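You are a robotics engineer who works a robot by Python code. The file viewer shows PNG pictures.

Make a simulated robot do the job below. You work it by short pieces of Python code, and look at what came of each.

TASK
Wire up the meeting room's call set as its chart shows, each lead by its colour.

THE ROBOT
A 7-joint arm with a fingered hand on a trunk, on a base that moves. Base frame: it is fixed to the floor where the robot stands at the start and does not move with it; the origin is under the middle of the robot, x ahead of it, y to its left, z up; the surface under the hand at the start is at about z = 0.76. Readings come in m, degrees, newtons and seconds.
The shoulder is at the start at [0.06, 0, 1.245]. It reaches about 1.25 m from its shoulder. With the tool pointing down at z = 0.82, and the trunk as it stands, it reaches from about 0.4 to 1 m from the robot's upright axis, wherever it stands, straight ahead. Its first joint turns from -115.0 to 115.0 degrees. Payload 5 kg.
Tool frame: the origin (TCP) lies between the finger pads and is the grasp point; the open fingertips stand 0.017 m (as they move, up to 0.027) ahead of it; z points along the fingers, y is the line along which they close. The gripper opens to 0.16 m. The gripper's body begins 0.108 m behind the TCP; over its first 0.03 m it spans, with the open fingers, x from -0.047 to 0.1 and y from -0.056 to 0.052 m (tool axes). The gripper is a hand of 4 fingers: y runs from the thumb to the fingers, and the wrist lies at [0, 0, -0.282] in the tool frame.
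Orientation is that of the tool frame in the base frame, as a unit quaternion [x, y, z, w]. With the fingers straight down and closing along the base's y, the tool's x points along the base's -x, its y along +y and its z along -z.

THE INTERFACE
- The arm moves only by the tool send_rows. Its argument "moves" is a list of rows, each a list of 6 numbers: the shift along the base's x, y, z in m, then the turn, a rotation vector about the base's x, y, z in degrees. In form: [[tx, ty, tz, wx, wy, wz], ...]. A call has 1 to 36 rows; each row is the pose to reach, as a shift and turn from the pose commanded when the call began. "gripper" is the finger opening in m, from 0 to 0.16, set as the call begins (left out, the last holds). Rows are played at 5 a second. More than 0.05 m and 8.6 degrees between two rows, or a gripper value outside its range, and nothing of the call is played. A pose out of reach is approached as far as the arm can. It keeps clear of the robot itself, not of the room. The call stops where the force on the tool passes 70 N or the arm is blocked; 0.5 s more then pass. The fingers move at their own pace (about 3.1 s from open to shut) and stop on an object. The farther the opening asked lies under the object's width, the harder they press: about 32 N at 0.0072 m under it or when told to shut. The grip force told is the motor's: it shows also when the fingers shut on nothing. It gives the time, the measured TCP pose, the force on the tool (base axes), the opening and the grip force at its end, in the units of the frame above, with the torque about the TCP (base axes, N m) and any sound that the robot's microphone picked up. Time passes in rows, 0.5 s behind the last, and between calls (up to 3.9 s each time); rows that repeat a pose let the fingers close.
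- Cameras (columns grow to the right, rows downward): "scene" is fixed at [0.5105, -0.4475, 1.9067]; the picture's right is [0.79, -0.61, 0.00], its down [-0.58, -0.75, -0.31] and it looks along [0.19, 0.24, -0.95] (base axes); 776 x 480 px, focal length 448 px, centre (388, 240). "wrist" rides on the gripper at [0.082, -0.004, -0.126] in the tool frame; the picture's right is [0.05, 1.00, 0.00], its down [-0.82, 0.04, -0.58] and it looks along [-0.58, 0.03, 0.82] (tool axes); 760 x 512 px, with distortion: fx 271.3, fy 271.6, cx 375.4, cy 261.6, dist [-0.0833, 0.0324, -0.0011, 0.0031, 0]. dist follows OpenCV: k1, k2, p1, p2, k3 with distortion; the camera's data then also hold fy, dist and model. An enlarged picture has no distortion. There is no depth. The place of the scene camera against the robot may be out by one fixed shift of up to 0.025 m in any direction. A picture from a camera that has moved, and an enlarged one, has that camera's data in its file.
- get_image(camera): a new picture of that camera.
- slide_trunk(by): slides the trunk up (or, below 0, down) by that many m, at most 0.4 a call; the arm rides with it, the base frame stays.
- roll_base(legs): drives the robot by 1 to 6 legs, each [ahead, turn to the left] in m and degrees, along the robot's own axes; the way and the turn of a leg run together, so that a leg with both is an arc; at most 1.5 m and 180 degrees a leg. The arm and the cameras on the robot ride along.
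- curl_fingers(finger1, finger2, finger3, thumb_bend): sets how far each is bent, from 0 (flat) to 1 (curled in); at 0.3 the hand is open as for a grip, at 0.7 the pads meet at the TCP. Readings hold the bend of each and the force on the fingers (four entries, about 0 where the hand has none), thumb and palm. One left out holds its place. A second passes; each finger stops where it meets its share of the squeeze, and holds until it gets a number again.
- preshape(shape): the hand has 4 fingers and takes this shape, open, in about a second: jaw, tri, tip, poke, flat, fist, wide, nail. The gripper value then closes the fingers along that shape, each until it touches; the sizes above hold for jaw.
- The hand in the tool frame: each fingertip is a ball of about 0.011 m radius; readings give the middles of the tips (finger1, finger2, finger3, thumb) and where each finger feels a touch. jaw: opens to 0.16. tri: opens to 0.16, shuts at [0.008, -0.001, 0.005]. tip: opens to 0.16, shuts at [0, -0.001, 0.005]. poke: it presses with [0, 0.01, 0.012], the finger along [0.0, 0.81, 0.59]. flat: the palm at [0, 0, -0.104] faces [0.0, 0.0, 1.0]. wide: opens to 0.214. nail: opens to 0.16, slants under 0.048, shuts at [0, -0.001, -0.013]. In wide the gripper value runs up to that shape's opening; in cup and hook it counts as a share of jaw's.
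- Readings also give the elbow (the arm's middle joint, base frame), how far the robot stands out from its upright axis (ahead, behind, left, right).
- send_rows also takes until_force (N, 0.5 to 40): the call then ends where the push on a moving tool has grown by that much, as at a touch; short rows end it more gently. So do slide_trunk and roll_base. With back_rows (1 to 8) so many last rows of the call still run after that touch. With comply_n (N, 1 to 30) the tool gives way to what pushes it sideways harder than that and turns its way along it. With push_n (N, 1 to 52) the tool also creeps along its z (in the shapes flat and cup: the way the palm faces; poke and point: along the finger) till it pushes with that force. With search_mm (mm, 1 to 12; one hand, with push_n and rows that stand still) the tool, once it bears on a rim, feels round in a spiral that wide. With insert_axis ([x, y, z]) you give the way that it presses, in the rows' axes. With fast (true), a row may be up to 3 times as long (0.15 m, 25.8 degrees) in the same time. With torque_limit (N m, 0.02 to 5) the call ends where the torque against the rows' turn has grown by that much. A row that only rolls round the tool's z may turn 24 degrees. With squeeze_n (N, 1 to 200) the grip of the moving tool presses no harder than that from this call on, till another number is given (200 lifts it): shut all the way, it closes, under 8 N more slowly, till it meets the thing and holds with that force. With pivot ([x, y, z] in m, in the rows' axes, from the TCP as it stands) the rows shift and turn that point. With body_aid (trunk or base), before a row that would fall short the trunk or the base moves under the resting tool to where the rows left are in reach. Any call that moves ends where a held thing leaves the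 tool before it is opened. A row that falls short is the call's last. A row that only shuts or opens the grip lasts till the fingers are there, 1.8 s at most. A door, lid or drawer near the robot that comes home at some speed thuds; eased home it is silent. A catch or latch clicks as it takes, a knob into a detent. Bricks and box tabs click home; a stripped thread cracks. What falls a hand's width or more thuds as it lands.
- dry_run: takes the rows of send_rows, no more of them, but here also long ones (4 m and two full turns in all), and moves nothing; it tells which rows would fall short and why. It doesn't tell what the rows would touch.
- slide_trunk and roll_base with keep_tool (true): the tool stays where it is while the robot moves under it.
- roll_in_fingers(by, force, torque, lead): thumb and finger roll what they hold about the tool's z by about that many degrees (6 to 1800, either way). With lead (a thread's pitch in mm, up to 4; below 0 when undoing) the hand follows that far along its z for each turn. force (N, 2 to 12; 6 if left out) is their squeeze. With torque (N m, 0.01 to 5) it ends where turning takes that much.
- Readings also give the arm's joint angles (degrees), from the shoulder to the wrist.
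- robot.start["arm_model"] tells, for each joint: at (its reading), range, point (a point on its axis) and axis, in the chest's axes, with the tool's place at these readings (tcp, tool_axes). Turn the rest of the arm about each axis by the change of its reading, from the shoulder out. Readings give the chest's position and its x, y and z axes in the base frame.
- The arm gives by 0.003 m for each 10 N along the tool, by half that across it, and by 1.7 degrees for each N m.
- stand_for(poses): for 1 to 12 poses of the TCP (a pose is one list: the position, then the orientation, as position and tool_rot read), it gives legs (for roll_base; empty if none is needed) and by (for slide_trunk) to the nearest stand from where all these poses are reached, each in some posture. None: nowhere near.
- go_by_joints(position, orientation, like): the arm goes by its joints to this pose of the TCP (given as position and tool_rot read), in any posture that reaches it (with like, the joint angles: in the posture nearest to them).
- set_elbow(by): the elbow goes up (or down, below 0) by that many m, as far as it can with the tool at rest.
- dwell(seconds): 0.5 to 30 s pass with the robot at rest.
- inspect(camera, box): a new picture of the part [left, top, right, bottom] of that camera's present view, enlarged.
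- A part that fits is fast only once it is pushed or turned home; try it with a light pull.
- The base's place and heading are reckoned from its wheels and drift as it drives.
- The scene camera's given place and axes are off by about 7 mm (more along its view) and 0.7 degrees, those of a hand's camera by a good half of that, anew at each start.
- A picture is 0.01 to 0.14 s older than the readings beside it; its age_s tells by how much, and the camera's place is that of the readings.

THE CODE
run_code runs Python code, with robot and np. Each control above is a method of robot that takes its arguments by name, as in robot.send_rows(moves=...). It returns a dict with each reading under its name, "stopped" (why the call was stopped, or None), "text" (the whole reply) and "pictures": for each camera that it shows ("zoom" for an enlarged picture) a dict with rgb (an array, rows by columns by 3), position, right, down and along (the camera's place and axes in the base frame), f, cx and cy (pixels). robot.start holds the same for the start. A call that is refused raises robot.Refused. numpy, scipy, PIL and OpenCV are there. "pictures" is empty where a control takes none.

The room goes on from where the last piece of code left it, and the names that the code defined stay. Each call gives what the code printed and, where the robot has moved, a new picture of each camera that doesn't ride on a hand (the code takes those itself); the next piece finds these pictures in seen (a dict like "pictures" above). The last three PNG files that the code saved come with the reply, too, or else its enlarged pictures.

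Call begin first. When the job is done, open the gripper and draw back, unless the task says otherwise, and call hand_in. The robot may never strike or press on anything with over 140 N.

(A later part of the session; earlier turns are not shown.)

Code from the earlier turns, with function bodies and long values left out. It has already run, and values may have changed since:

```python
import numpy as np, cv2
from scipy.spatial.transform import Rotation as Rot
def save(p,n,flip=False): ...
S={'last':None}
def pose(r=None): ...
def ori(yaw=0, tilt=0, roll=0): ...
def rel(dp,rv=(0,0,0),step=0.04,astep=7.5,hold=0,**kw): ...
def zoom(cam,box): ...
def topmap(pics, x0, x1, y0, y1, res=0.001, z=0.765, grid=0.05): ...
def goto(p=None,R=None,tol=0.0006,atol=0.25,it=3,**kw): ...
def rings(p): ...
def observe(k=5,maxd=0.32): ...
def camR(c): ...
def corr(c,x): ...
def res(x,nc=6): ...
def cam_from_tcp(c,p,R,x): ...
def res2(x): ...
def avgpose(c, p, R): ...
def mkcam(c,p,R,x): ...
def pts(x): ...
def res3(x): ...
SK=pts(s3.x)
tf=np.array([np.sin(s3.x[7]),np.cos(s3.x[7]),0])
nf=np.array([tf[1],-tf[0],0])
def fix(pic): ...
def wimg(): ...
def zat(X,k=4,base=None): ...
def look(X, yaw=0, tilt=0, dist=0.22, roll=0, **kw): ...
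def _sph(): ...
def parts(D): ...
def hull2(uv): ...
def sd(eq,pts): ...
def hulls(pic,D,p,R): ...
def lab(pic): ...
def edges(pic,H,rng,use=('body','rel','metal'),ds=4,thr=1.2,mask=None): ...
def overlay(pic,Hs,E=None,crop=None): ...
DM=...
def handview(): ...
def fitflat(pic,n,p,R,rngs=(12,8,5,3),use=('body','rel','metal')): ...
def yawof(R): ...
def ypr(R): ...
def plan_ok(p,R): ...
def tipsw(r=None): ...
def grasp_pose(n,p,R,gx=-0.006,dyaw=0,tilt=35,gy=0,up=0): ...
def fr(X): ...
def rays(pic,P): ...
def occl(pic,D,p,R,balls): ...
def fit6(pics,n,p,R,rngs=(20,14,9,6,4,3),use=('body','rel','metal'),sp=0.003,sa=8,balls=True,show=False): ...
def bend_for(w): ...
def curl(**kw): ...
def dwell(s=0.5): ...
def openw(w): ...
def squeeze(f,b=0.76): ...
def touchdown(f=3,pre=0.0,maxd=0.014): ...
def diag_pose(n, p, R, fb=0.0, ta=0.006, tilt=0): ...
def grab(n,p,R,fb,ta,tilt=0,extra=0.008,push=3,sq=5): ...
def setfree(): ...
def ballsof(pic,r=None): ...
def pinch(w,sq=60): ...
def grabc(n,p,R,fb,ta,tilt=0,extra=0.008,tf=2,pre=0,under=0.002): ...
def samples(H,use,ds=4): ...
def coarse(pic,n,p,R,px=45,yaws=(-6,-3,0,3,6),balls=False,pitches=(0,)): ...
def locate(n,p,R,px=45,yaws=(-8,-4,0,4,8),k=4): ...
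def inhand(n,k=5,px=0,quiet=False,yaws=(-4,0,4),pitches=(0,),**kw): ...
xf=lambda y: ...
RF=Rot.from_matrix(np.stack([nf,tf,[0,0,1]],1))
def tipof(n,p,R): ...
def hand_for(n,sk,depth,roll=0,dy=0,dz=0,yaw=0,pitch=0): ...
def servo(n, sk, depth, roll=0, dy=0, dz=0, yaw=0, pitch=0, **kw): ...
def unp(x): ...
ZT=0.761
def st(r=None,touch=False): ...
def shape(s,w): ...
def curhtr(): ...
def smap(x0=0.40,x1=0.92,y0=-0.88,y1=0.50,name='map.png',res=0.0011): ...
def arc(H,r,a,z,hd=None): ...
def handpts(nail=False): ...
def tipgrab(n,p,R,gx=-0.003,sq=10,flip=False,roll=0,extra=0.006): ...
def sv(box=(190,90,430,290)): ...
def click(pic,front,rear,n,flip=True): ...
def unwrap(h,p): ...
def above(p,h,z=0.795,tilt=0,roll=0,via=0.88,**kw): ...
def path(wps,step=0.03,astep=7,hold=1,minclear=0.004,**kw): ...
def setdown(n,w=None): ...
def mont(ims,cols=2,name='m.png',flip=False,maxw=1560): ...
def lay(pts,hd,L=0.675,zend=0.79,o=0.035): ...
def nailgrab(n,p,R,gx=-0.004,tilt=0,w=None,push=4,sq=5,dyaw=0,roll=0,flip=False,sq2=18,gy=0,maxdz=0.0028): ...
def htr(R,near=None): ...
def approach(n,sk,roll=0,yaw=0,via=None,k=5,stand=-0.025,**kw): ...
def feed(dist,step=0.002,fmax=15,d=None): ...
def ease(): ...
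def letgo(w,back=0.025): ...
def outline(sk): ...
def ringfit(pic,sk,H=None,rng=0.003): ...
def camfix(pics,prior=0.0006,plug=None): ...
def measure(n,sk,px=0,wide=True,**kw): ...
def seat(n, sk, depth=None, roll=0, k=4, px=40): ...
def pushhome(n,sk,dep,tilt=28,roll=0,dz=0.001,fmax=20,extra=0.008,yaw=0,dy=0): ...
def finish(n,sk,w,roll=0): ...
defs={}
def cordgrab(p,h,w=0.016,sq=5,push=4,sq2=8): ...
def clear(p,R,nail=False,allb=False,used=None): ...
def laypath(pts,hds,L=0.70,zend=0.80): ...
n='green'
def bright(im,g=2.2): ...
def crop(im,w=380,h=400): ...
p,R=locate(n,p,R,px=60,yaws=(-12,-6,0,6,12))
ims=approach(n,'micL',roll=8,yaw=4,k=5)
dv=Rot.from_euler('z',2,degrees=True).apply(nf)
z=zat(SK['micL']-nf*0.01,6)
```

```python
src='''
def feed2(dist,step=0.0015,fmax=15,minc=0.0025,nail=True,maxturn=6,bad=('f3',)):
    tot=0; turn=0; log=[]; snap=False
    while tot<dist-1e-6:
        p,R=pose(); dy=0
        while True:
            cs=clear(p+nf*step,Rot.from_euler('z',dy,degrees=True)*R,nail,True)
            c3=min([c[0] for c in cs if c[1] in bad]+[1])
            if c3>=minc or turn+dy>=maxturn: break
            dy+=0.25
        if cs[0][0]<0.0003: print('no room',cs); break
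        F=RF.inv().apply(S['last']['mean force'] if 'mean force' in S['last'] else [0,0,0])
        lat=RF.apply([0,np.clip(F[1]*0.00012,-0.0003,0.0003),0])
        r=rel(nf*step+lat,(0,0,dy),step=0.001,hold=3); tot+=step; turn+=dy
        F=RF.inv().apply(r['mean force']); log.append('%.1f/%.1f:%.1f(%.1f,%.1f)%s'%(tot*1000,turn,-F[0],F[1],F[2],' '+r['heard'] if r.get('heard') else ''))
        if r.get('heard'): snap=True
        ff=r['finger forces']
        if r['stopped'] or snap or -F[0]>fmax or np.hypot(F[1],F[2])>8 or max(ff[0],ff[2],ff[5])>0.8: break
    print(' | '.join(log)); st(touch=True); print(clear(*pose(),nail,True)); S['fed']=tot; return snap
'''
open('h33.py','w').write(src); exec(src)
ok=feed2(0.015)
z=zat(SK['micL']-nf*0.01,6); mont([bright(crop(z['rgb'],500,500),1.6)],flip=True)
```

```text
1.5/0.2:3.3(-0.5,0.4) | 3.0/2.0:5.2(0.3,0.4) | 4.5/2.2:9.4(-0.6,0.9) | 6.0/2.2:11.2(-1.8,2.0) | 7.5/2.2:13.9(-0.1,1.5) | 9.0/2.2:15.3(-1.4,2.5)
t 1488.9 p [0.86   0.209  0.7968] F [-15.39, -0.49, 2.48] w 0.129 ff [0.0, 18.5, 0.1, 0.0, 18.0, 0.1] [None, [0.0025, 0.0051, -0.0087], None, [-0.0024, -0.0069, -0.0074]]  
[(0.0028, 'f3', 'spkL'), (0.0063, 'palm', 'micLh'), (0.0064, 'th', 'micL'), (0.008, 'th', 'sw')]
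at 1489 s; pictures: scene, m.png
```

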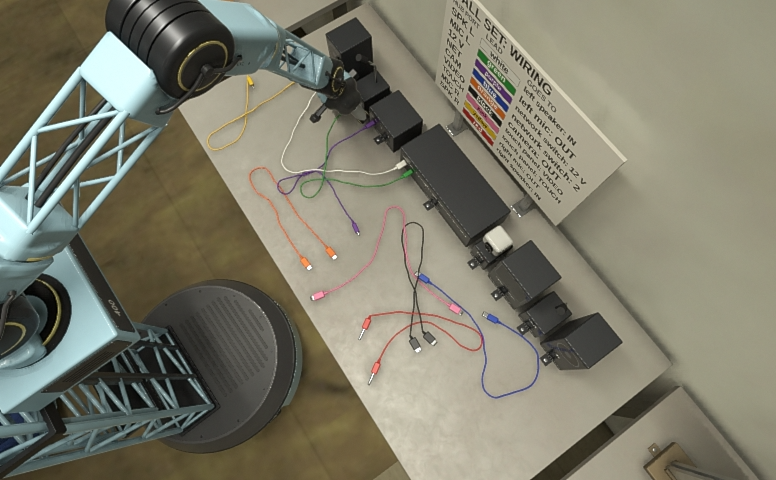

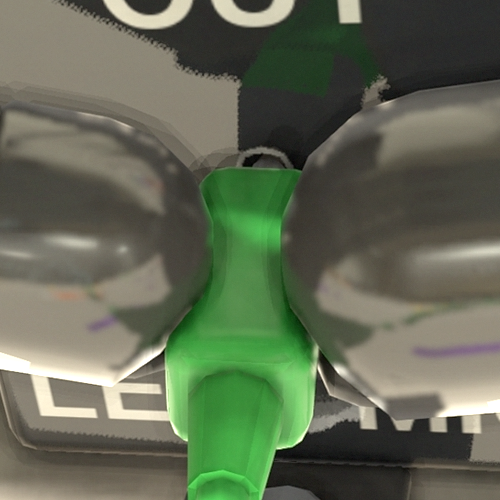

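```python
ease(); rel(-nf*0.0005,hold=1); letgo(0.021)
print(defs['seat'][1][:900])
path([([0.79,0.21,0.85],-3.3,15,0)],step=0.015); dwell()
dep,(pp,RR)=seat(n,'micL',0.008,7); mont([bright(crop(S['ov'][0],500,500),1.6)],flip=True)
```

```text
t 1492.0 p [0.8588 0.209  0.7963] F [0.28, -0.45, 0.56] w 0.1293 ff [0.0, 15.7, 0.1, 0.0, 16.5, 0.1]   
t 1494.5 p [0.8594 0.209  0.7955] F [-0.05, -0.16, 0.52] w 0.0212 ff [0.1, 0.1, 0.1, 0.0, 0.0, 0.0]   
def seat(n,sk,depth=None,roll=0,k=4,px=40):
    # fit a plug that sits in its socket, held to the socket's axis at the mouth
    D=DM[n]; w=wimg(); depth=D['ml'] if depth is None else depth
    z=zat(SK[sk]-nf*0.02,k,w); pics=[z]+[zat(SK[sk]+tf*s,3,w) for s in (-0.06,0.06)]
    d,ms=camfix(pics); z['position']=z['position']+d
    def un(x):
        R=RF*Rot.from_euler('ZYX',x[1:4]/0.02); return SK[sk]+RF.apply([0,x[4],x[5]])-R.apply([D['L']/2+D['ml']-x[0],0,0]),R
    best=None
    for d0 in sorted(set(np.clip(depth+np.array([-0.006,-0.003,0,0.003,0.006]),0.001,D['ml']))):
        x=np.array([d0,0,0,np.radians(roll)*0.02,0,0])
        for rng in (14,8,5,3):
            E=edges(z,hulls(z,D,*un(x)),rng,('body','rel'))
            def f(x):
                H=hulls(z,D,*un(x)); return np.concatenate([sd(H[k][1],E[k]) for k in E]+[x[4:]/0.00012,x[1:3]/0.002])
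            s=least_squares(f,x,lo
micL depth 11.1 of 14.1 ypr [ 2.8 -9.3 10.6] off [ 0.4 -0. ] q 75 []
at 1498 s; pictures: scene, m.png
```

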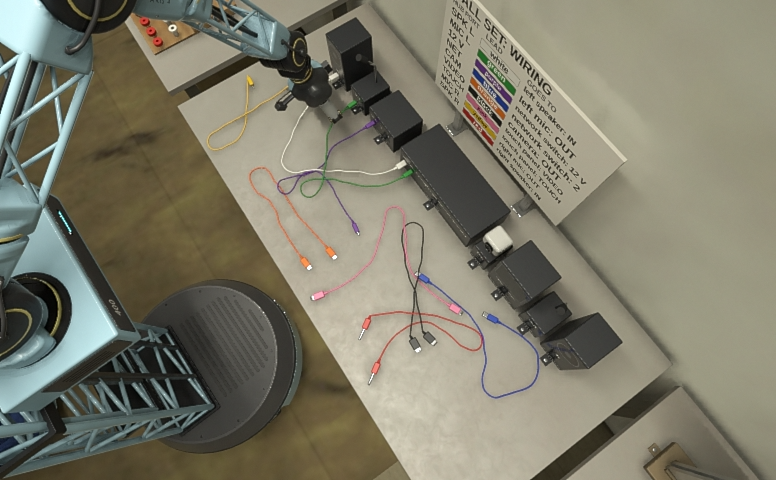

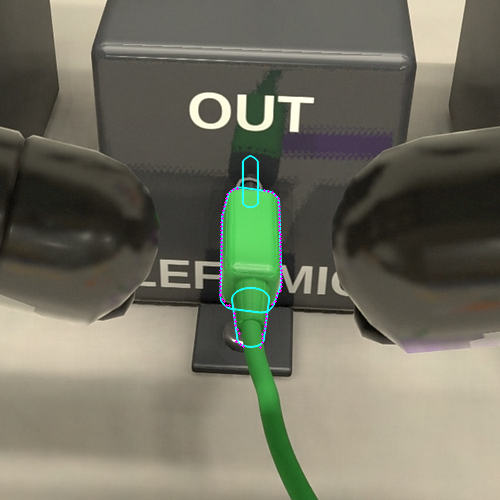

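```python
path([([0.78,0.205,0.87],-3.3,25,0)],step=0.015); shape('tip',0.012)
ok=pushhome(n,'micL',0.008,fmax=16); print(ok); mont([bright(i,1.5) for i in S['pims']],flip=True)
```

```text
clear at home (0.0054, 'f3', 'spkL')
t 1508.4 p [0.8315 0.2106 0.8055] F [0.23, 0.32, 0.11] w 0.0122 ff [0.0, 0.1, 0.1, 0.0, 0.0, 0.0] None  
t 1510.9 p [0.8315 0.2106 0.8057] F [-0.15, 0.21, 0.04] w 0.1214 ff [0.1, 1.9, 0.1, 0.0, 1.4, 0.0] [None, [0.0004, 0.0009, 0.0072], None, [-0.001, -0.0035, 0.0079]]  
2.0:2.6(0.2,0.1) | 4.0:3.8(0.0,0.6) | 6.0:6.2(-0.3,0.9) | 8.0:9.2(-0.6,1.1) | 10.0:12.5(-0.5,1.7) | 12.0:14.4(-1.3,2.3) | 14.0:10.0(-0.8,1.5) snap
t 1518.7 p [0.8413 0.2098 0.8075] F [-10.01, -0.24, 1.45] w 0.1295 ff [0.1, 4.4, 0.0, 0.1, 7.7, 0.0]   snap
True
at 1519 s; pictures: scene, m.png
```

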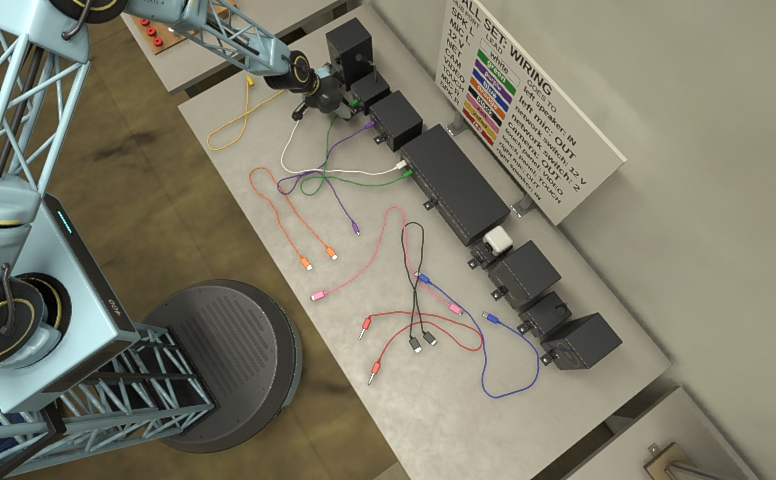

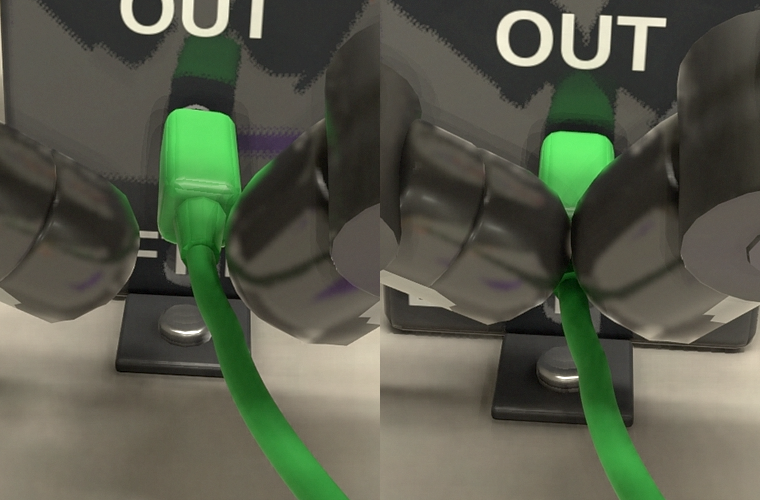

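```python
finish(n,'micL',0.014); st(touch=True)
path([([0.78,0.205,0.86],-3.3,15,0)],step=0.015); dwell()
dep,_=seat(n,'micL',None,10); im=bright(crop(S['ov'][0],500,500),1.5)
path([([0.68,0.05,0.95],-30,0,0),([0.65,-0.09,0.90],-85,0,0)],step=0.035); shape('nail',0.018)
w=wimg(); mont([im,w['rgb']],flip=True)
```

```text
1.5:12.4(-0.3,2.2) | 3.0:14.3(-0.7,3.3)
t 1520.9 p [0.8435 0.2101 0.8075] F [-14.34, 0.15, 3.26] w 0.1295 ff [0.1, 5.9, 0.1, 0.1, 10.5, 0.1]   
t 1524.9 p [0.8424 0.2098 0.8068] F [0.55, 1.21, 1.33] w 0.1294 ff [0.0, 2.7, 0.0, 0.0, 1.8, 0.0]   
t 1526.1 p [0.8415 0.2092 0.8078] F [0.16, 0.2, 0.45] w 0.0136 ff [0.0, 0.1, 0.0, 0.0, 0.1, 0.1]   
t 1528.5 p [0.8042 0.2125 0.8426] F [-0.7, 0.5, -0.6] w 0.0135 ff [0.0, 0.0, 0.0, 0.0, 0.0, 0.0] None  
micL depth 14.4 of 14.1 ypr [ 1.4 -2.2  5.3] off [-0.6  0. ] q 72 []
at 1538 s; pictures: scene, m.png
```

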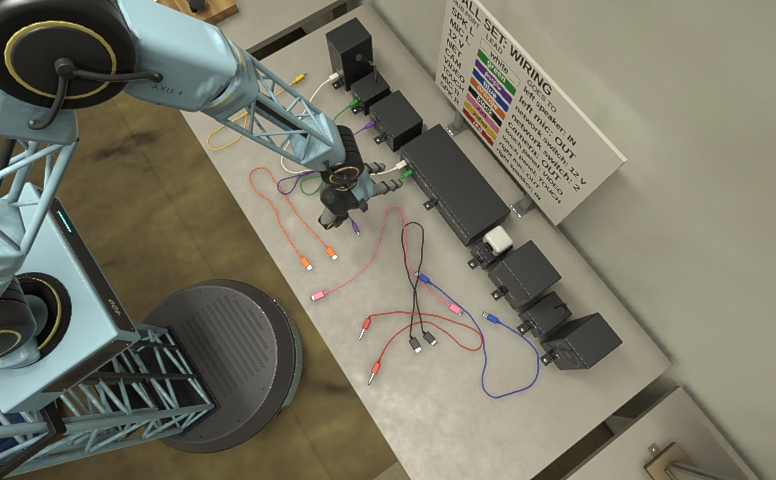

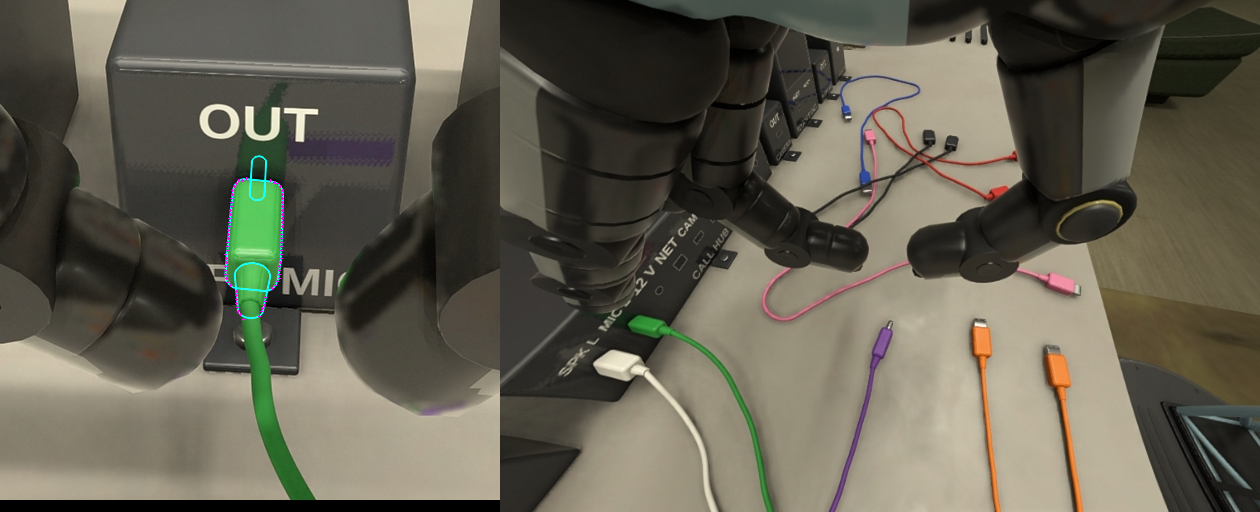

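```python
src='''
def handpts(nail=False,wd=None):
    P=[];N=[]; ft=np.array(S['last']['fingertips']); a=ft[1][1]-0.011; b=ft[3][1]+0.013
    if S.get('wd') is not None: a=S['wd']/2; b=-S['wd']/2
    def cap(nm,pts,r):
        for a_,b_ in zip(pts[:-1],pts[1:]):
            for s in np.linspace(0,1,7): P.append(np.r_[np.array(a_)*(1-s)+np.array(b_)*s,r]); N.append(nm)
    for nm,x in (('f1',.03),('f3',-.03)): cap(nm,[(x,.035,-.115),(x,.078,-.066),(x,.106,-.035),(x,.125,-.014)],.0115)
    if nail:
        cap('f2',[(0,.035,-.115),(0,.056+a*.6,-.057),(0,.036+a,-.021),(0,.011+a,-.012)],.0115); cap('th',[(0,-.04,-.112),(0,-.069+b*.6,-.057),(0,-.042+b,-.021),(0,-.015+b,-.014)],.0135)
    else:
        cap('f2',[(0,.035,-.115),(0,.049+a*.6,-.052),(0,.032+a,-.012),(0,.011+a,.006)],.0115); cap('th',[(0,-.04,-.112),(0,-.057+b*.6,-.052),(0,-.030+b,-.018),(0,-.014+b,.004)],.0135)
    for z in (-.123,-.15):
        for x in (-.035,.035): cap('palm',[(x,-.042,z),(x,.04,z)],.015)
    cap('cam',[(.04,0,-.14),(.088,0,-.135)],.018); cap('wrist',[(0,0,-.18),(0,0,-.29)],.055)
    return np.array(P),N
'''
open('h34.py','w').write(src); exec(src)
n='purple'
p,R=click(w,(385,331),(378,356),n); print(p,yawof(R))
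above(p,yawof(R),z=0.80); p,R=locate(n,p,R,px=60,yaws=(-12,-6,0,6,12)); lov=crop(S['lov'],500,500)
nailgrab(n,p,R,gx=-0.007,roll=3)
rel([0,0,0.02],step=0.01,hold=1); dwell(); pp,RR=inhand(n,px=40,k=5); st(touch=True)
mont([lov,bright(crop(S['ov'][0],500,500),1.3)],flip=True)
for ro in (24,28,32,36):
    t,Rh=hand_for(n,'h3',DM[n]['ml'],ro); print(ro,t,np.round(htr(Rh),1),clear(t,Rh,True,True))
```

```text
[ 0.651  -0.0861  0.7669] -96.94903992837503
located [ 0.6516 -0.0877  0.7669] -103.1
t 1546.3 p [ 0.6539 -0.0813  0.76  ] F [0.5, -0.1, 1.4] w 0.0193 ff [0.1, 0.1, 0.0, 0.1, 1.2, 0.0] [None, None, None, [0.0003, -0.0234, -0.0019]] STOP stopped in row 20: the force on the tool changed by as much  
touch dz -0.0
t 1549.1 p [ 0.6563 -0.0807  0.76  ] F [2.0, -0.5, 5.0] w 0.0084 ff [2.3, 3.5, 2.5, 0.0, 3.7, 0.0] [[0.0302, 0.104, 0.0084], [-0.0005, 0.0043, -0.0122], [-0.0301, 0.1038, 0.0082], [-0.0001, -0.0076, -0.0126]]  
t 1551.8 p [ 0.6537 -0.08    0.7694] F [0.01, 0.21, -0.04] w 0.1254 ff [0.0, 14.9, 0.1, 0.1, 15.0, 0.0] [None, [0.0001, 0.0047, -0.0137], None, [0.0002, -0.0072, -0.0137]]  
in hand [-8.7 -0.7 -7.5] rel [ 0.2  0.8 -3.2] world [ 0.6513 -0.0895  0.7973] [-102.7    0.7   -0.1] q 119 0.98
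t 1553.1 p [ 0.6547 -0.0814  0.7895] F [-0.06, 0.1, 0.05] w 0.1256 ff [0.1, 15.0, 0.0, 0.0, 14.9, 0.0] [None, [-0.0005, 0.0047, -0.0117], None, [-0.0005, -0.0077, -0.0136]]  
24 [ 0.8394 -0.0874  0.7945] [-3.5  0.7 27.2] [(0.002, 'f2', 'plug h2'), (0.0093, 'th', 'hub'), (0.014, 'f3', 'sw'), (0.0231, 'f2', 'plug h1')]
28 [ 0.8394 -0.0869  0.7948] [-3.5  0.7 31.2] [(0.0035, 'f2', 'plug h2'), (0.0093, 'th', 'hub'), (0.0227, 'f3', 'sw'), (0.026, 'f2', 'plug h1')]
32 [ 0.8394 -0.0865  0.7951] [-3.5  0.7 35.2] [(0.0049, 'f2', 'plug h2'), (0.0093, 'th', 'hub'), (0.0288, 'f2', 'plug h1'), (0.0314, 'f3', 'sw')]
36 [ 0.8394 -0.0861  0.7955] [-3.5  0.6 39.2] [(0.0045, 'palm', 'hub'), (0.0062, 'f2', 'plug h2'), (0.0314, 'f2', 'plug h1'), (0.0402, 'f3', 'sw')]
at 1553 s; pictures: scene, m.png
```

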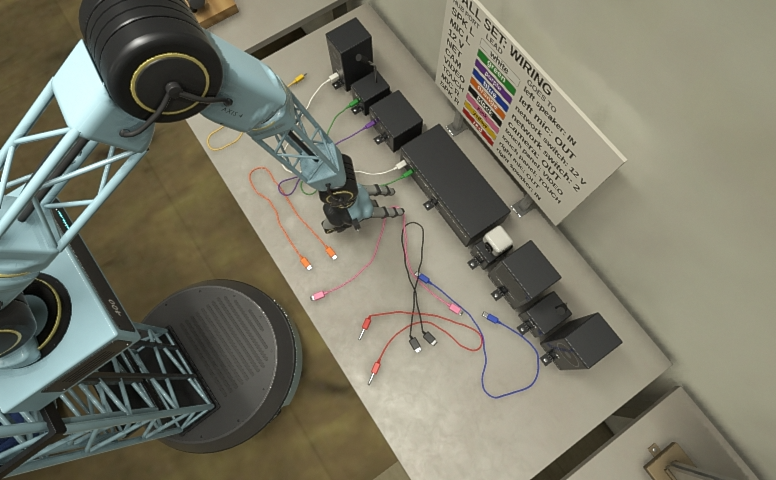

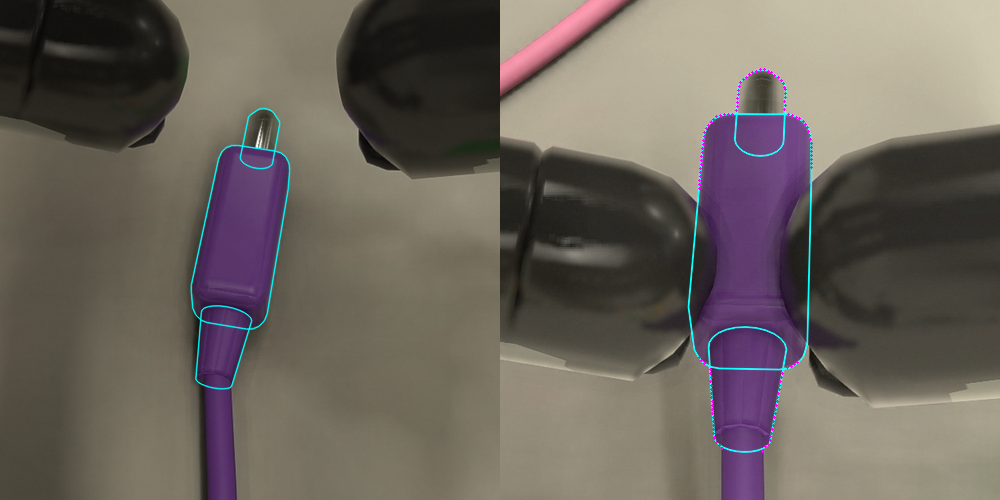

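```python
path([([0.68,-0.10,0.84],-60,0,10),([0.74,-0.09,0.85],-4,0,34)],step=0.012,astep=5); dwell(); st(touch=True)
pp,RR=inhand(n,px=30,k=5)
ims=approach(n,'h3',roll=31,k=5); mont([bright(i,1.6) for i in ims],flip=True)
```

```text
t 1559.8 p [ 0.7405 -0.0898  0.8505] F [-0.04, 0.17, -0.26] w 0.1256 ff [0.0, 14.8, 0.1, 0.1, 14.9, 0.1] [None, [-0.0002, 0.0054, -0.0131], None, [0.0, -0.007, -0.0127]]  
in hand [-8.4 -0.7 -7.9] rel [-0.   0.5 -4. ] world [ 0.7487 -0.0953  0.856 ] [-3.9  0.4 30.2] q 119 0.98
t 1563.0 p [ 0.8062 -0.0835  0.7962] F [0.06, -0.09, -0.06] w 0.1256 ff [0.0, 14.9, 0.0, 0.1, 14.9, 0.0]   
tip [-25.7   1.3   0.6] ypr [-0.3  0.1 34. ] ih [-8.4 -0.6 -7.7] [-0.1  0.3 -0.7] cam [-1.5  0.3 -0.5] ['h3', 'h4', 'sw2'] q 125 0.95
tip [-7.9 -0.2  0.8] ypr [ 0.4  0.4 27.6] ih [-8.  -0.7 -8.3] [-0.3  1.1 -4.3] cam [-0.5  1.2 -0.1] ['h3', 'h4', 'sw2'] q 121 0.97
tip [-3.1  0.4 -0. ] ypr [-0.3 -0.3 32.1] ih [-8.2 -0.7 -8. ] [-0.2  0.5 -3.2] cam [-0.2  1.1 -0. ] ['h3', 'h4', 'sw2'] q 126 0.97
t 1566.1 p [ 0.8266 -0.0859  0.7948] F [-0.14, 0.04, -0.31] w 0.1256 ff [0.1, 14.8, 0.0, 0.0, 14.8, 0.0]
at 1566 s; pictures: scene, m.png
```

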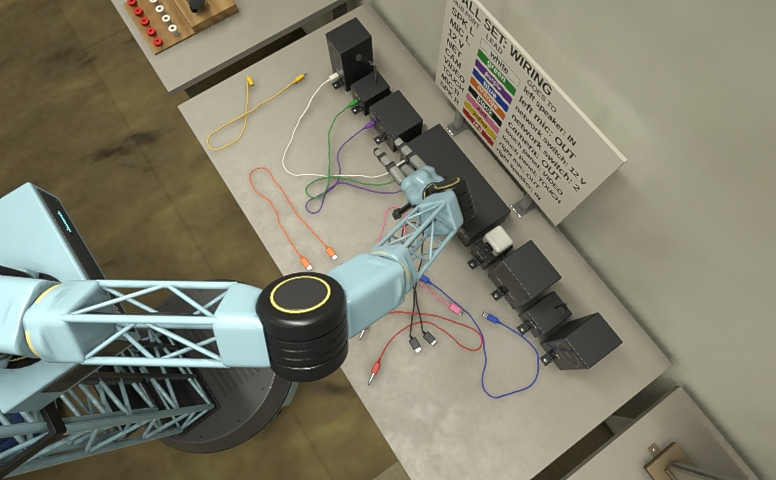

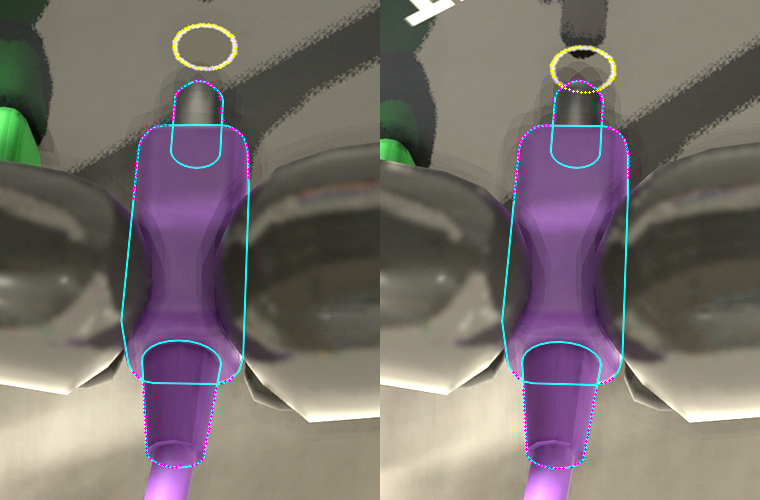

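```python
rel(-tf*0.0003,hold=1)
ok=feed(0.0195,step=0.0015,fmax=15); print(ok); st(touch=True)
z=zat(SK['h3']-nf*0.015,5); mont([bright(crop(z['rgb'],500,500),1.6)],flip=True)
```

```text
1.5:-0.2(0.4,-0.1) | 3.0:0.6(-0.1,0.3) | 4.5:1.8(0.3,0.5) | 6.0:3.5(0.3,0.4) | 7.5:5.7(0.6,0.8) | 9.0:5.8(0.8,1.2) | 10.5:7.1(0.3,1.1) | 12.0:9.6(-0.1,2.0) | 13.5:11.6(-1.0,1.6) | 15.0:9.1(-0.6,1.4) snap
t 1577.5 p [ 0.8407 -0.0856  0.7944] F [-9.11, -0.05, 1.43] w 0.1255 ff [0.0, 15.5, 0.0, 0.0, 15.6, 0.0]   snap
True
t 1577.5 p [ 0.8407 -0.0856  0.7944] F [-9.11, -0.05, 1.43] w 0.1255 ff [0.0, 15.5, 0.0, 0.0, 15.6, 0.0] [None, [0.0009, 0.0047, -0.0124], None, [-0.0003, -0.0071, -0.0126]]  snap
at 1578 s; pictures: scene, m.png
```

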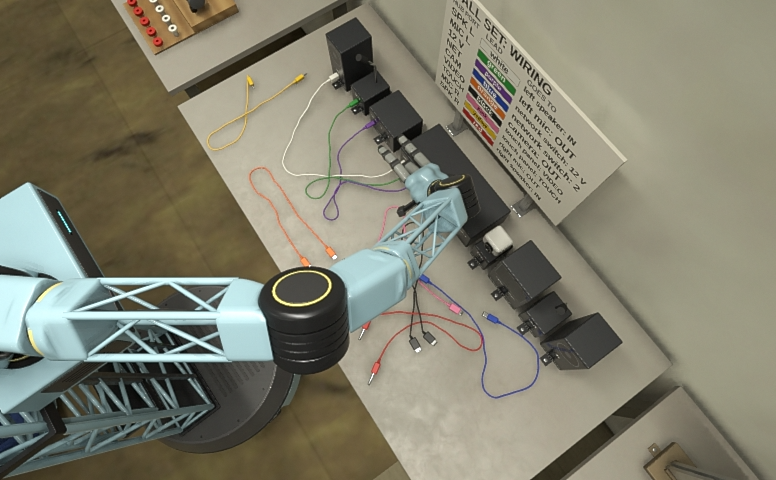

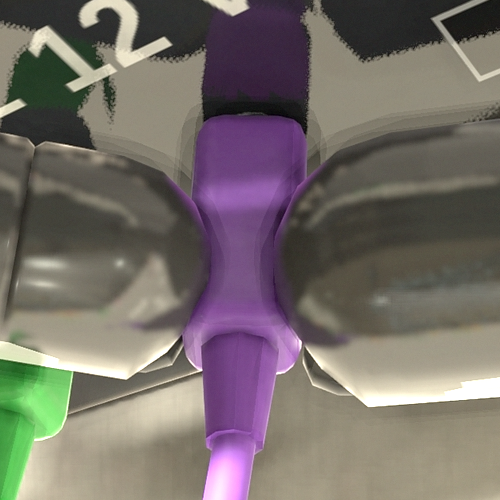

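```python
finish(n,'h3',0.018); st(touch=True)
path([([0.76,-0.09,0.89],-3.3,10,0)],step=0.015,gripper=0.05); dwell()
z=zat(SK['h2']-nf*0.015,3); im=crop(z['rgb'],700,500); mont([bright(im,1.4)],flip=True)
path([([0.62,0.1,1.05],-3.3,0,0),([0.45,0.45,1.1],20,0,0)],step=0.04); smap()
```

```text
1.5:10.8(0.1,2.2) | 3.0:13.8(-1.5,2.2)
t 1579.7 p [ 0.8422 -0.0882  0.7938] F [-13.83, -0.75, 2.2] w 0.1255 ff [0.0, 15.7, 0.0, 0.0, 15.8, 0.0]   
t 1582.6 p [ 0.8414 -0.0883  0.794 ] F [-0.53, 0.11, 0.73] w 0.1255 ff [0.0, 15.7, 0.1, 0.1, 15.0, 0.0]   
t 1584.4 p [ 0.8415 -0.0884  0.7938] F [-0.43, 0.05, 0.31] w 0.0186 ff [0.0, 0.0, 0.0, 0.0, 0.0, 0.1]   
t 1586.5 p [ 0.8105 -0.0981  0.8322] F [-0.4, 0.3, 0.4] w 0.0186 ff [0.0, 0.1, 0.0, 0.0, 0.0, 0.1] None
at 1594 s; pictures: scene, m.png, map.png
```

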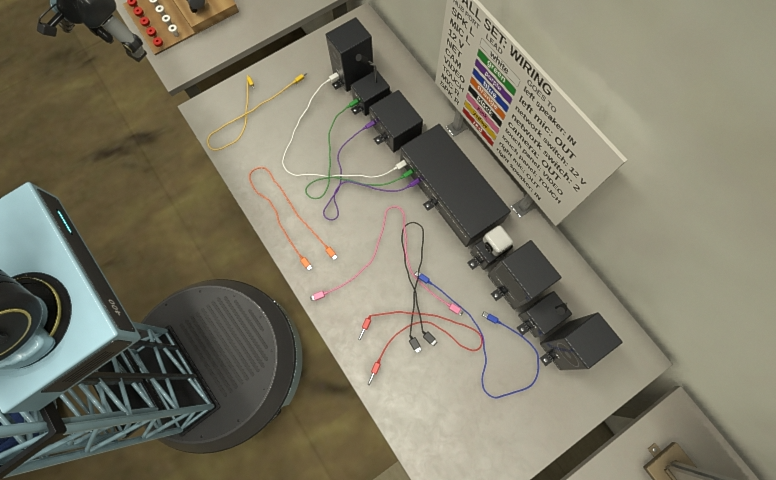

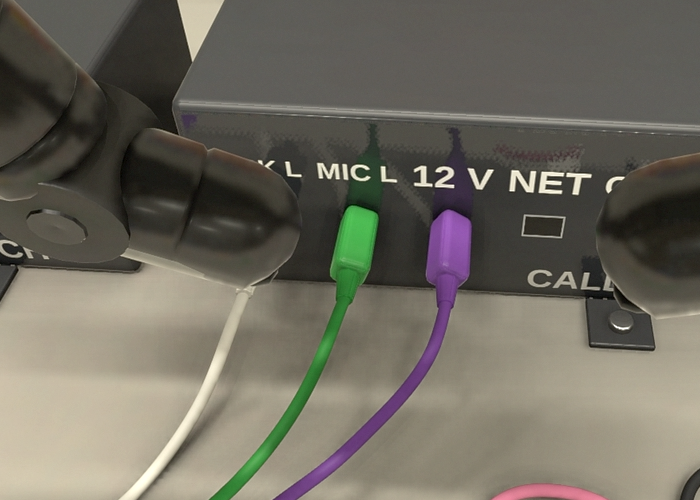

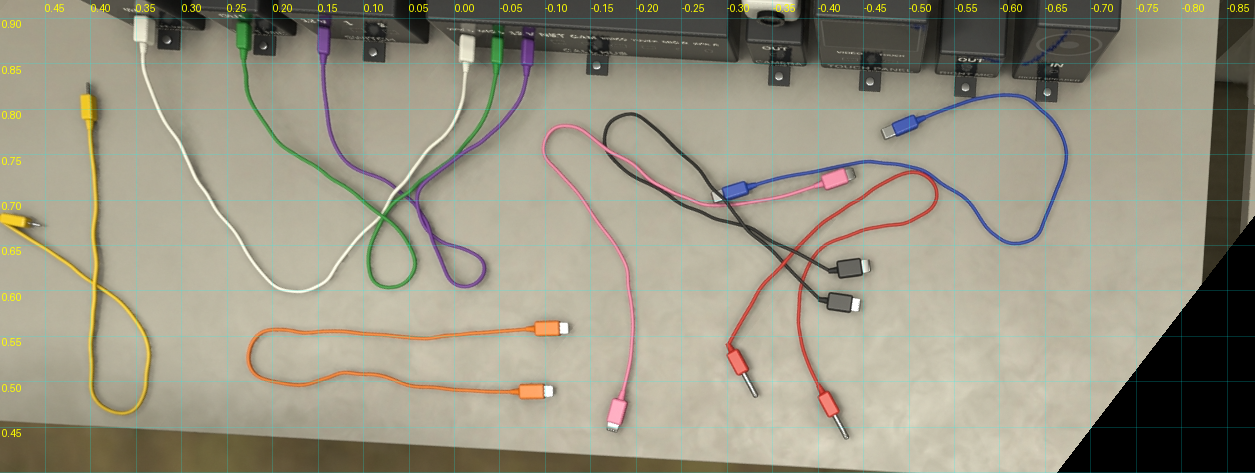

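```python
n='blue'
path([([0.60,0.0,1.08],0,0,0),([0.70,-0.60,0.98],-20,0,0)],step=0.045,gripper=0.02)
above(np.array([0.72,-0.665]),-15,z=0.815); w=wimg()
m=topmap([w],0.58,0.86,-0.80,-0.42,res=0.0006,z=0.764); save(m,'map.png')
```

```text
at 1602 s; pictures: scene, map.png
```

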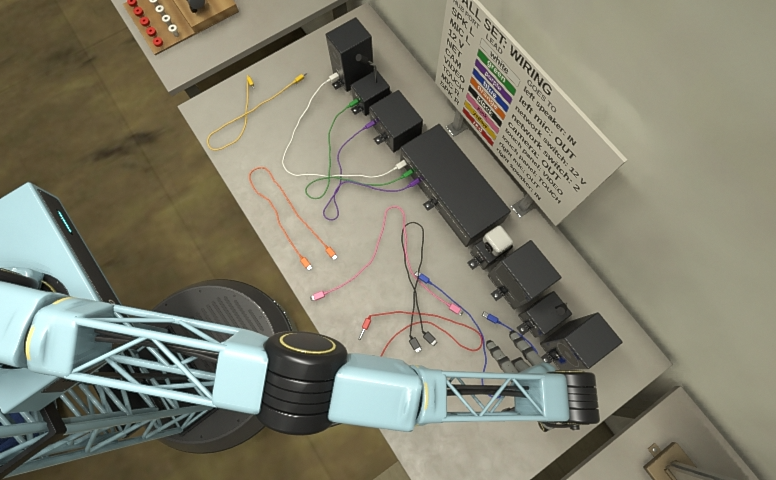

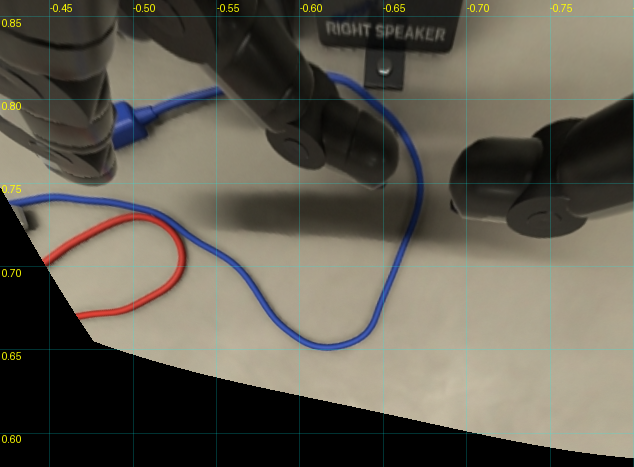

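```python
src='''
def cordgrab(p,h,w=0.016,sq=5,push=4,roll=3,maxdz=0.003):
    Rh=ori(h,0,roll); t=np.r_[p[:2],0]-Rh.apply([0,-0.001,-0.0125]); t[2]=ZT+0.0105-0.0125+0.02*np.sin(np.radians(roll))
    c=clear(t,Rh,True); assert c[0]>0.002,c
    goto(t+[0,0,0.015],Rh,it=1,gripper=float(w),step=0.015,hold=1)
    r=touchdown(2.5,maxd=0.022); S['tz']=pose()[0][2]-t[2]; print('touch dz',round(S['tz'],4),r['finger forces'])
    if S['tz']>maxdz:
        rel([0,0,0.02],step=0.01); raise RuntimeError('touched early')
    r=rel([0,0,0],gripper=0.0,squeeze_n=sq,push_n=push,hold=6)
    r=rel([0,0,0.014],step=0.004); curl(finger1=0,finger3=0); st(touch=True)
def cordrel(w=0.024,up=0.04):
    p,R=pose(); rel([0,0,0.764-p[2]],step=0.008); rel([0,0,0],gripper=w,squeeze_n=20,hold=3); rel([0,0,up],step=0.012,hold=1)
'''
open('h35.py','w').write(src); exec(src)
cordgrab(np.array([0.718,-0.6655]),-20)
path([([0.68,-0.68,0.785],-15,0,3),([0.56,-0.72,0.785],0,0,3),([0.47,-0.72,0.78],5,0,3)],step=0.01,astep=3); dwell(); st(touch=True)
w=wimg(); save(w['rgb'][::-1,::-1],'w.png')
```

```text
touch dz 0.0003 [0.0, 0.0, 0.0, 0.0, 0.0, 0.1]
t 1613.4 p [ 0.7171 -0.6614  0.7709] F [-0.16, 0.25, 0.16] w 0.1133 ff [0.0, 0.0, 0.0, 0.0, 0.1, 0.0] None  
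t 1620.5 p [ 0.4704 -0.7209  0.7815] F [0.17, 0.13, 0.14] w 0.1251 ff [0.0, 0.0, 0.0, 0.1, 0.1, 0.0] None
at 1620 s; pictures: scene, w.png
```

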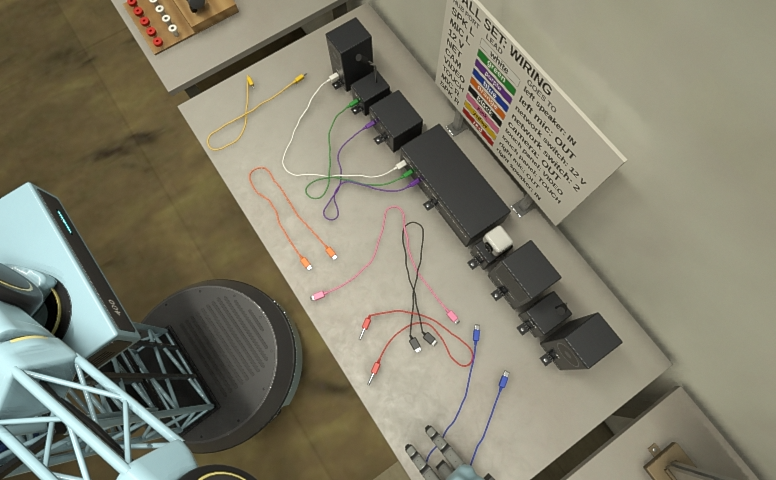

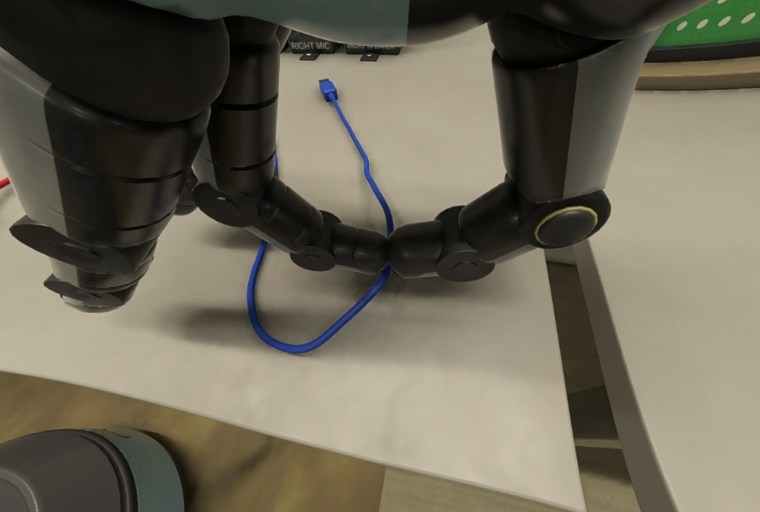

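```python
cordrel(); 
path([([0.55,-0.66,0.88],15,0,0),([0.69,-0.62,0.86],25,0,0)],step=0.03); dwell(); w=wimg()
m=topmap([w],0.55,0.85,-0.76,-0.42,res=0.0007,z=0.768); mont([m,w['rgb'][::-1,::-1]],flip=False)
```

```text
at 1628 s; pictures: scene, m.png
```

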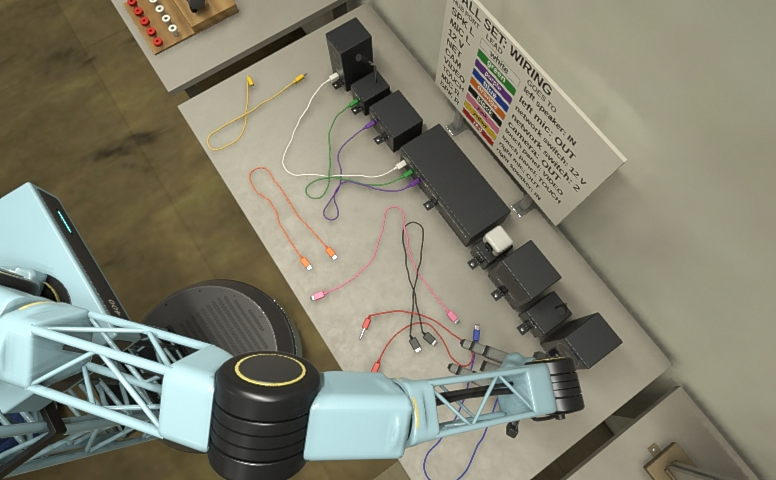

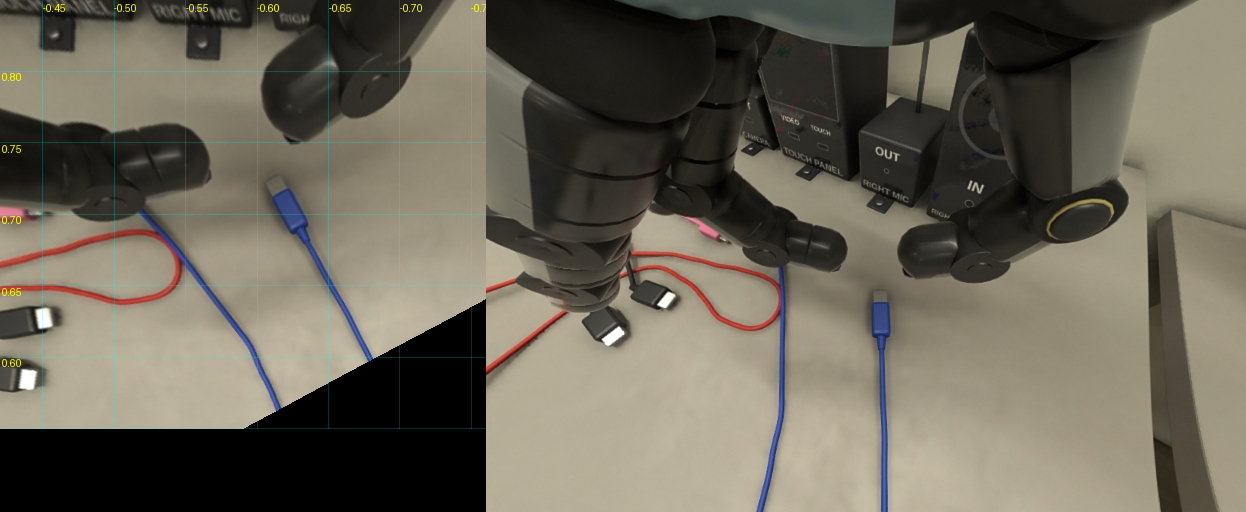

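```python
p,R=click(w,(394,306),(395,335),n); print(p,yawof(R))
above(p,yawof(R),z=0.80); p,R=locate(n,p,R,px=60,yaws=(-8,-4,0,4,8)); lov=crop(S['lov'],500,500)
nailgrab(n,p,R,gx=-0.009,roll=6,dyaw=6)
rel([0,0,0.02],step=0.01,hold=1); dwell(); pp,RR=inhand(n,px=40,k=5,yaws=(-4,0,4,8)); st(touch=True)
mont([lov,bright(crop(S['ov'][0],500,500),1.3)],flip=True)
for dep in (0.004,DM[n]['ml']):
  for ya,ro in ((0,0),(0,10),(0,20),(0,28),(4,0),(4,10),(4,20),(8,0),(8,10)):
    t,Rh=hand_for(n,'h4',dep,ro,yaw=ya); print(round(dep,3),ya,ro,np.round(htr(Rh),1),clear(t,Rh,True,True)[:3])
```

```text
[ 0.7003 -0.624   0.7674] 29.058561563641312
located [ 0.7019 -0.6231  0.7674] 28.8
t 1635.5 p [ 0.6942 -0.6268  0.7617] F [0.2, -0.2, 2.2] w 0.0223 ff [0.1, 0.0, 0.0, 0.1, 2.3, 0.1] [None, None, None, [-0.0004, -0.025, -0.0019]] STOP stopped in row 19: the force on the tool changed by as much  
touch dz 0.0006
t 1638.3 p [ 0.6937 -0.6258  0.7604] F [-0.25, 0.19, 4.03] w 0.0117 ff [0.8, 5.2, 0.0, 0.0, 7.3, 0.0] [[0.0301, 0.1003, 0.0104], [0.0008, 0.0067, -0.0114], None, [-0.0025, -0.0128, -0.0076]]  
t 1641.3 p [ 0.6943 -0.625   0.7695] F [0.1, 0.05, -0.03] w 0.1262 ff [0.0, 14.9, 0.0, 0.0, 14.8, 0.0] [None, [0.0009, 0.0061, -0.0129], None, [-0.0006, -0.0081, -0.0127]]  
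in hand [-7.2 -1.3 -8.5] rel [-3.   2.  -2.4] world [ 0.7012 -0.6228  0.7971] [32.3  2.2  4. ] q 141 0.96
t 1642.6 p [ 0.6939 -0.6243  0.7887] F [0.06, -0.02, -0.18] w 0.1287 ff [0.0, 15.0, 0.1, 0.0, 14.9, 0.1] [None, [0.0005, 0.0066, -0.0125], None, [-0.0009, -0.0083, -0.0125]]  
0.004 0 0 [-0.3  2.1  2.3] [(-0.0074, 'f2', 'plug h3'), (-0.0052, 'f3', 'hub'), (0.0069, 'f3', 'plug h1')]
0.004 0 10 [-0.2  2.7 12.3] [(-0.005, 'f3', 'hub'), (-0.0044, 'f2', 'plug h3'), (0.0146, 'f2', 'plug h2')]
0.004 0 20 [-0.   3.2 22.2] [(-0.0006, 'f2', 'plug h3'), (0.0006, 'f3', 'hub'), (0.0212, 'f2', 'plug h2')]
0.004 0 28 [ 0.2  3.8 30.2] [(0.0025, 'f2', 'plug h3'), (0.0142, 'th', 'hub'), (0.0268, 'f2', 'plug h2')]
0.004 4 0 [3.7 2.1 2.3] [(-0.0056, 'f2', 'plug h3'), (0.0014, 'f3', 'hub'), (0.0062, 'f3', 'plug h1')]
0.004 4 10 [ 3.8  2.7 12.3] [(-0.0024, 'f2', 'plug h3'), (0.0025, 'f3', 'hub'), (0.0172, 'f2', 'plug h2')]
0.004 4 20 [ 4.   3.2 22.2] [(0.0015, 'f2', 'plug h3'), (0.0063, 'f3', 'hub'), (0.0236, 'f2', 'plug h2')]
0.004 8 0 [7.7 2.1 2.3] [(-0.0032, 'f2', 'plug h3'), (0.0038, 'th', 'hub'), (0.0052, 'f3', 'plug h1')]
0.004 8 10 [ 7.8  2.7 12.3] [(-0.0003, 'f2', 'plug h3'), (0.0028, 'th', 'hub'), (0.0182, 'f3', 'plug h1')]
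0.013 0 0 [-0.3  2.1  2.3] [(-0.0115, 'f3', 'hub'), (-0.0093, 'f2', 'plug h3'), (0.0069, 'f3', 'plug h1')]
0.013 0 10 [-0.2  2.7 12.3] [(-0.0115, 'f3', 'hub'), (-0.0051, 'f2', 'plug h3'), (0.0142, 'f2', 'plug h2')]
0.013 0 20 [-0.   3.2 22.2] [(-0.0015, 'f3', 'hub'), (-0.0011, 'f2', 'plug h3'), (0.0209, 'f2', 'plug h2')]
0.013 0 28 [ 0.2  3.8 30.2] [(0.0021, 'f2', 'plug h3'), (0.0056, 'th', 'hub'), (0.0266, 'f2', 'plug h2')]
0.013 4 0 [3.7 2.1 2.3] [(-0.0088, 'f2', 'plug h3'), (-0.0071, 'f3', 'hub'), (0.0062, 'f3', 'plug h1')]
0.013 4 10 [ 3.8  2.7 12.3] [(-0.0061, 'f3', 'hub'), (-0.004, 'f2', 'plug h3'), (0.0165, 'f2', 'plug h2')]
0.013 4 20 [ 4.   3.2 22.2] [(-0.0004, 'th', 'hub'), (0.0007, 'f2', 'plug h3'), (0.023, 'f2', 'plug h2')]
0.013 8 0 [7.7 2.1 2.3] [(-0.0076, 'f2', 'plug h3'), (-0.0048, 'th', 'hub'), (0.0052, 'f3', 'plug h1')]
0.013 8 10 [ 7.8  2.7 12.3] [(-0.0058, 'th', 'hub'), (-0.0024, 'f2', 'plug h3'), (0.0182, 'f3', 'plug h1')]
at 1643 s; pictures: scene, m.png
```

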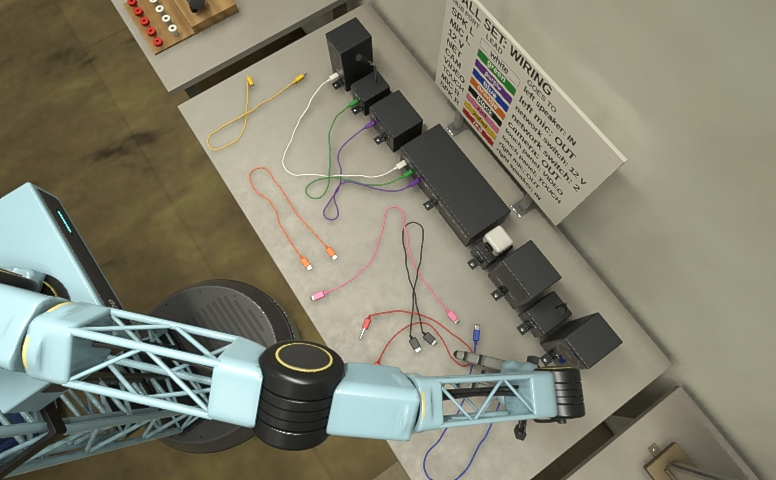

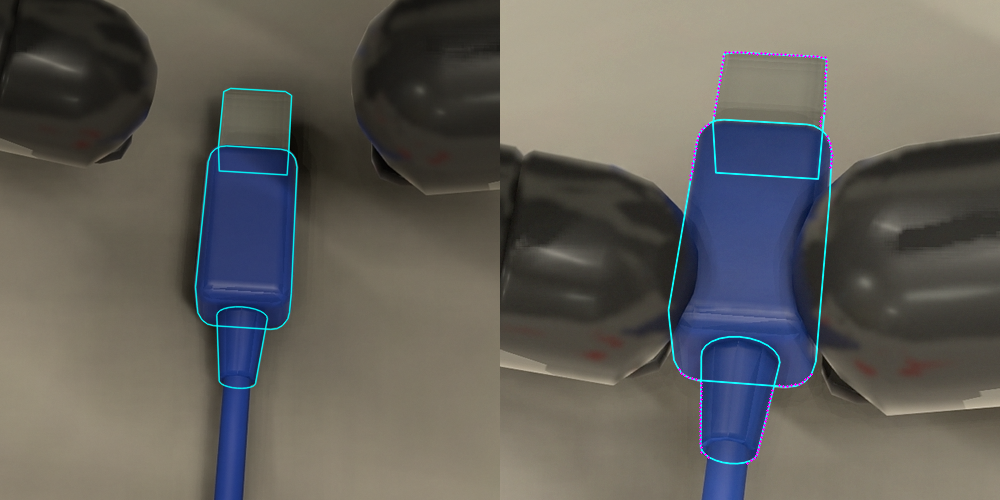

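```python
path([([0.66,-0.60,0.95],25,0,4),([0.62,-0.45,1.20],10,0,4),([0.66,-0.22,1.15],0,0,10),([0.74,-0.13,0.95],2,3,22),([0.76,-0.125,0.87],2,3,24)],step=0.022,astep=5); dwell(); st(touch=True)
pp,RR=inhand(n,px=30,k=5)
ims=approach(n,'h4',roll=22,yaw=2,k=5); mont([bright(i,1.6) for i in ims],flip=True); print(clear(*pose(),True,True))
```

```text
t 1655.0 p [ 0.7586 -0.1271  0.8718] F [-0.06, 0.32, -0.35] w 0.1288 ff [0.0, 14.6, 0.0, 0.0, 14.7, 0.1] [None, [0.0003, 0.0069, -0.013], None, [-0.001, -0.0082, -0.0131]]  
in hand [-7.  -1.2 -9.2] rel [-2.4  2.2 -1. ] world [ 0.7654 -0.1313  0.8801] [-1.   0.3 22.7] q 142 0.95
t 1657.2 p [ 0.8031 -0.1162  0.793 ] F [-0.23, -0.45, -0.18] w 0.1288 ff [0.0, 14.7, 0.0, 0.0, 14.7, 0.0]   
tip [-25.3   2.6  -0.4] ypr [ 2.4  0.3 21.8] ih [-6.7 -1.3 -9.6] [-2.5  2.4 -1.7] cam [-1.3  0.9 -0.5] ['h4', 'h5'] q 144 0.94
tip [-5.8 -0.5 -0.3] ypr [ 1.8  0.1 21.6] ih [-6.8 -1.3 -9.4] [-2.5  2.2 -1.9] cam [-0.3  1.3  0.5] ['h4', 'h5'] q 144 0.98
tip [-3.1 -0.1  0.6] ypr [ 1.9 -0.3 23.4] ih [-6.7 -1.2 -9.5] [-2.4  2.2 -0.5] cam [-0.6  1.  -0.1] ['h4', 'h5'] q 142 0.99
t 1660.0 p [ 0.8252 -0.12    0.7922] F [-0.06, 0.12, -0.29] w 0.1288 ff [0.1, 14.5, 0.0, 0.1, 14.7, 0.0]   
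[(0.003, 'f2', 'plug h3'), (0.0073, 'f3', 'hub'), (0.0242, 'f2', 'plug h2'), (0.0365, 'f3', 'sw')]
at 1660 s; pictures: scene, m.png
```

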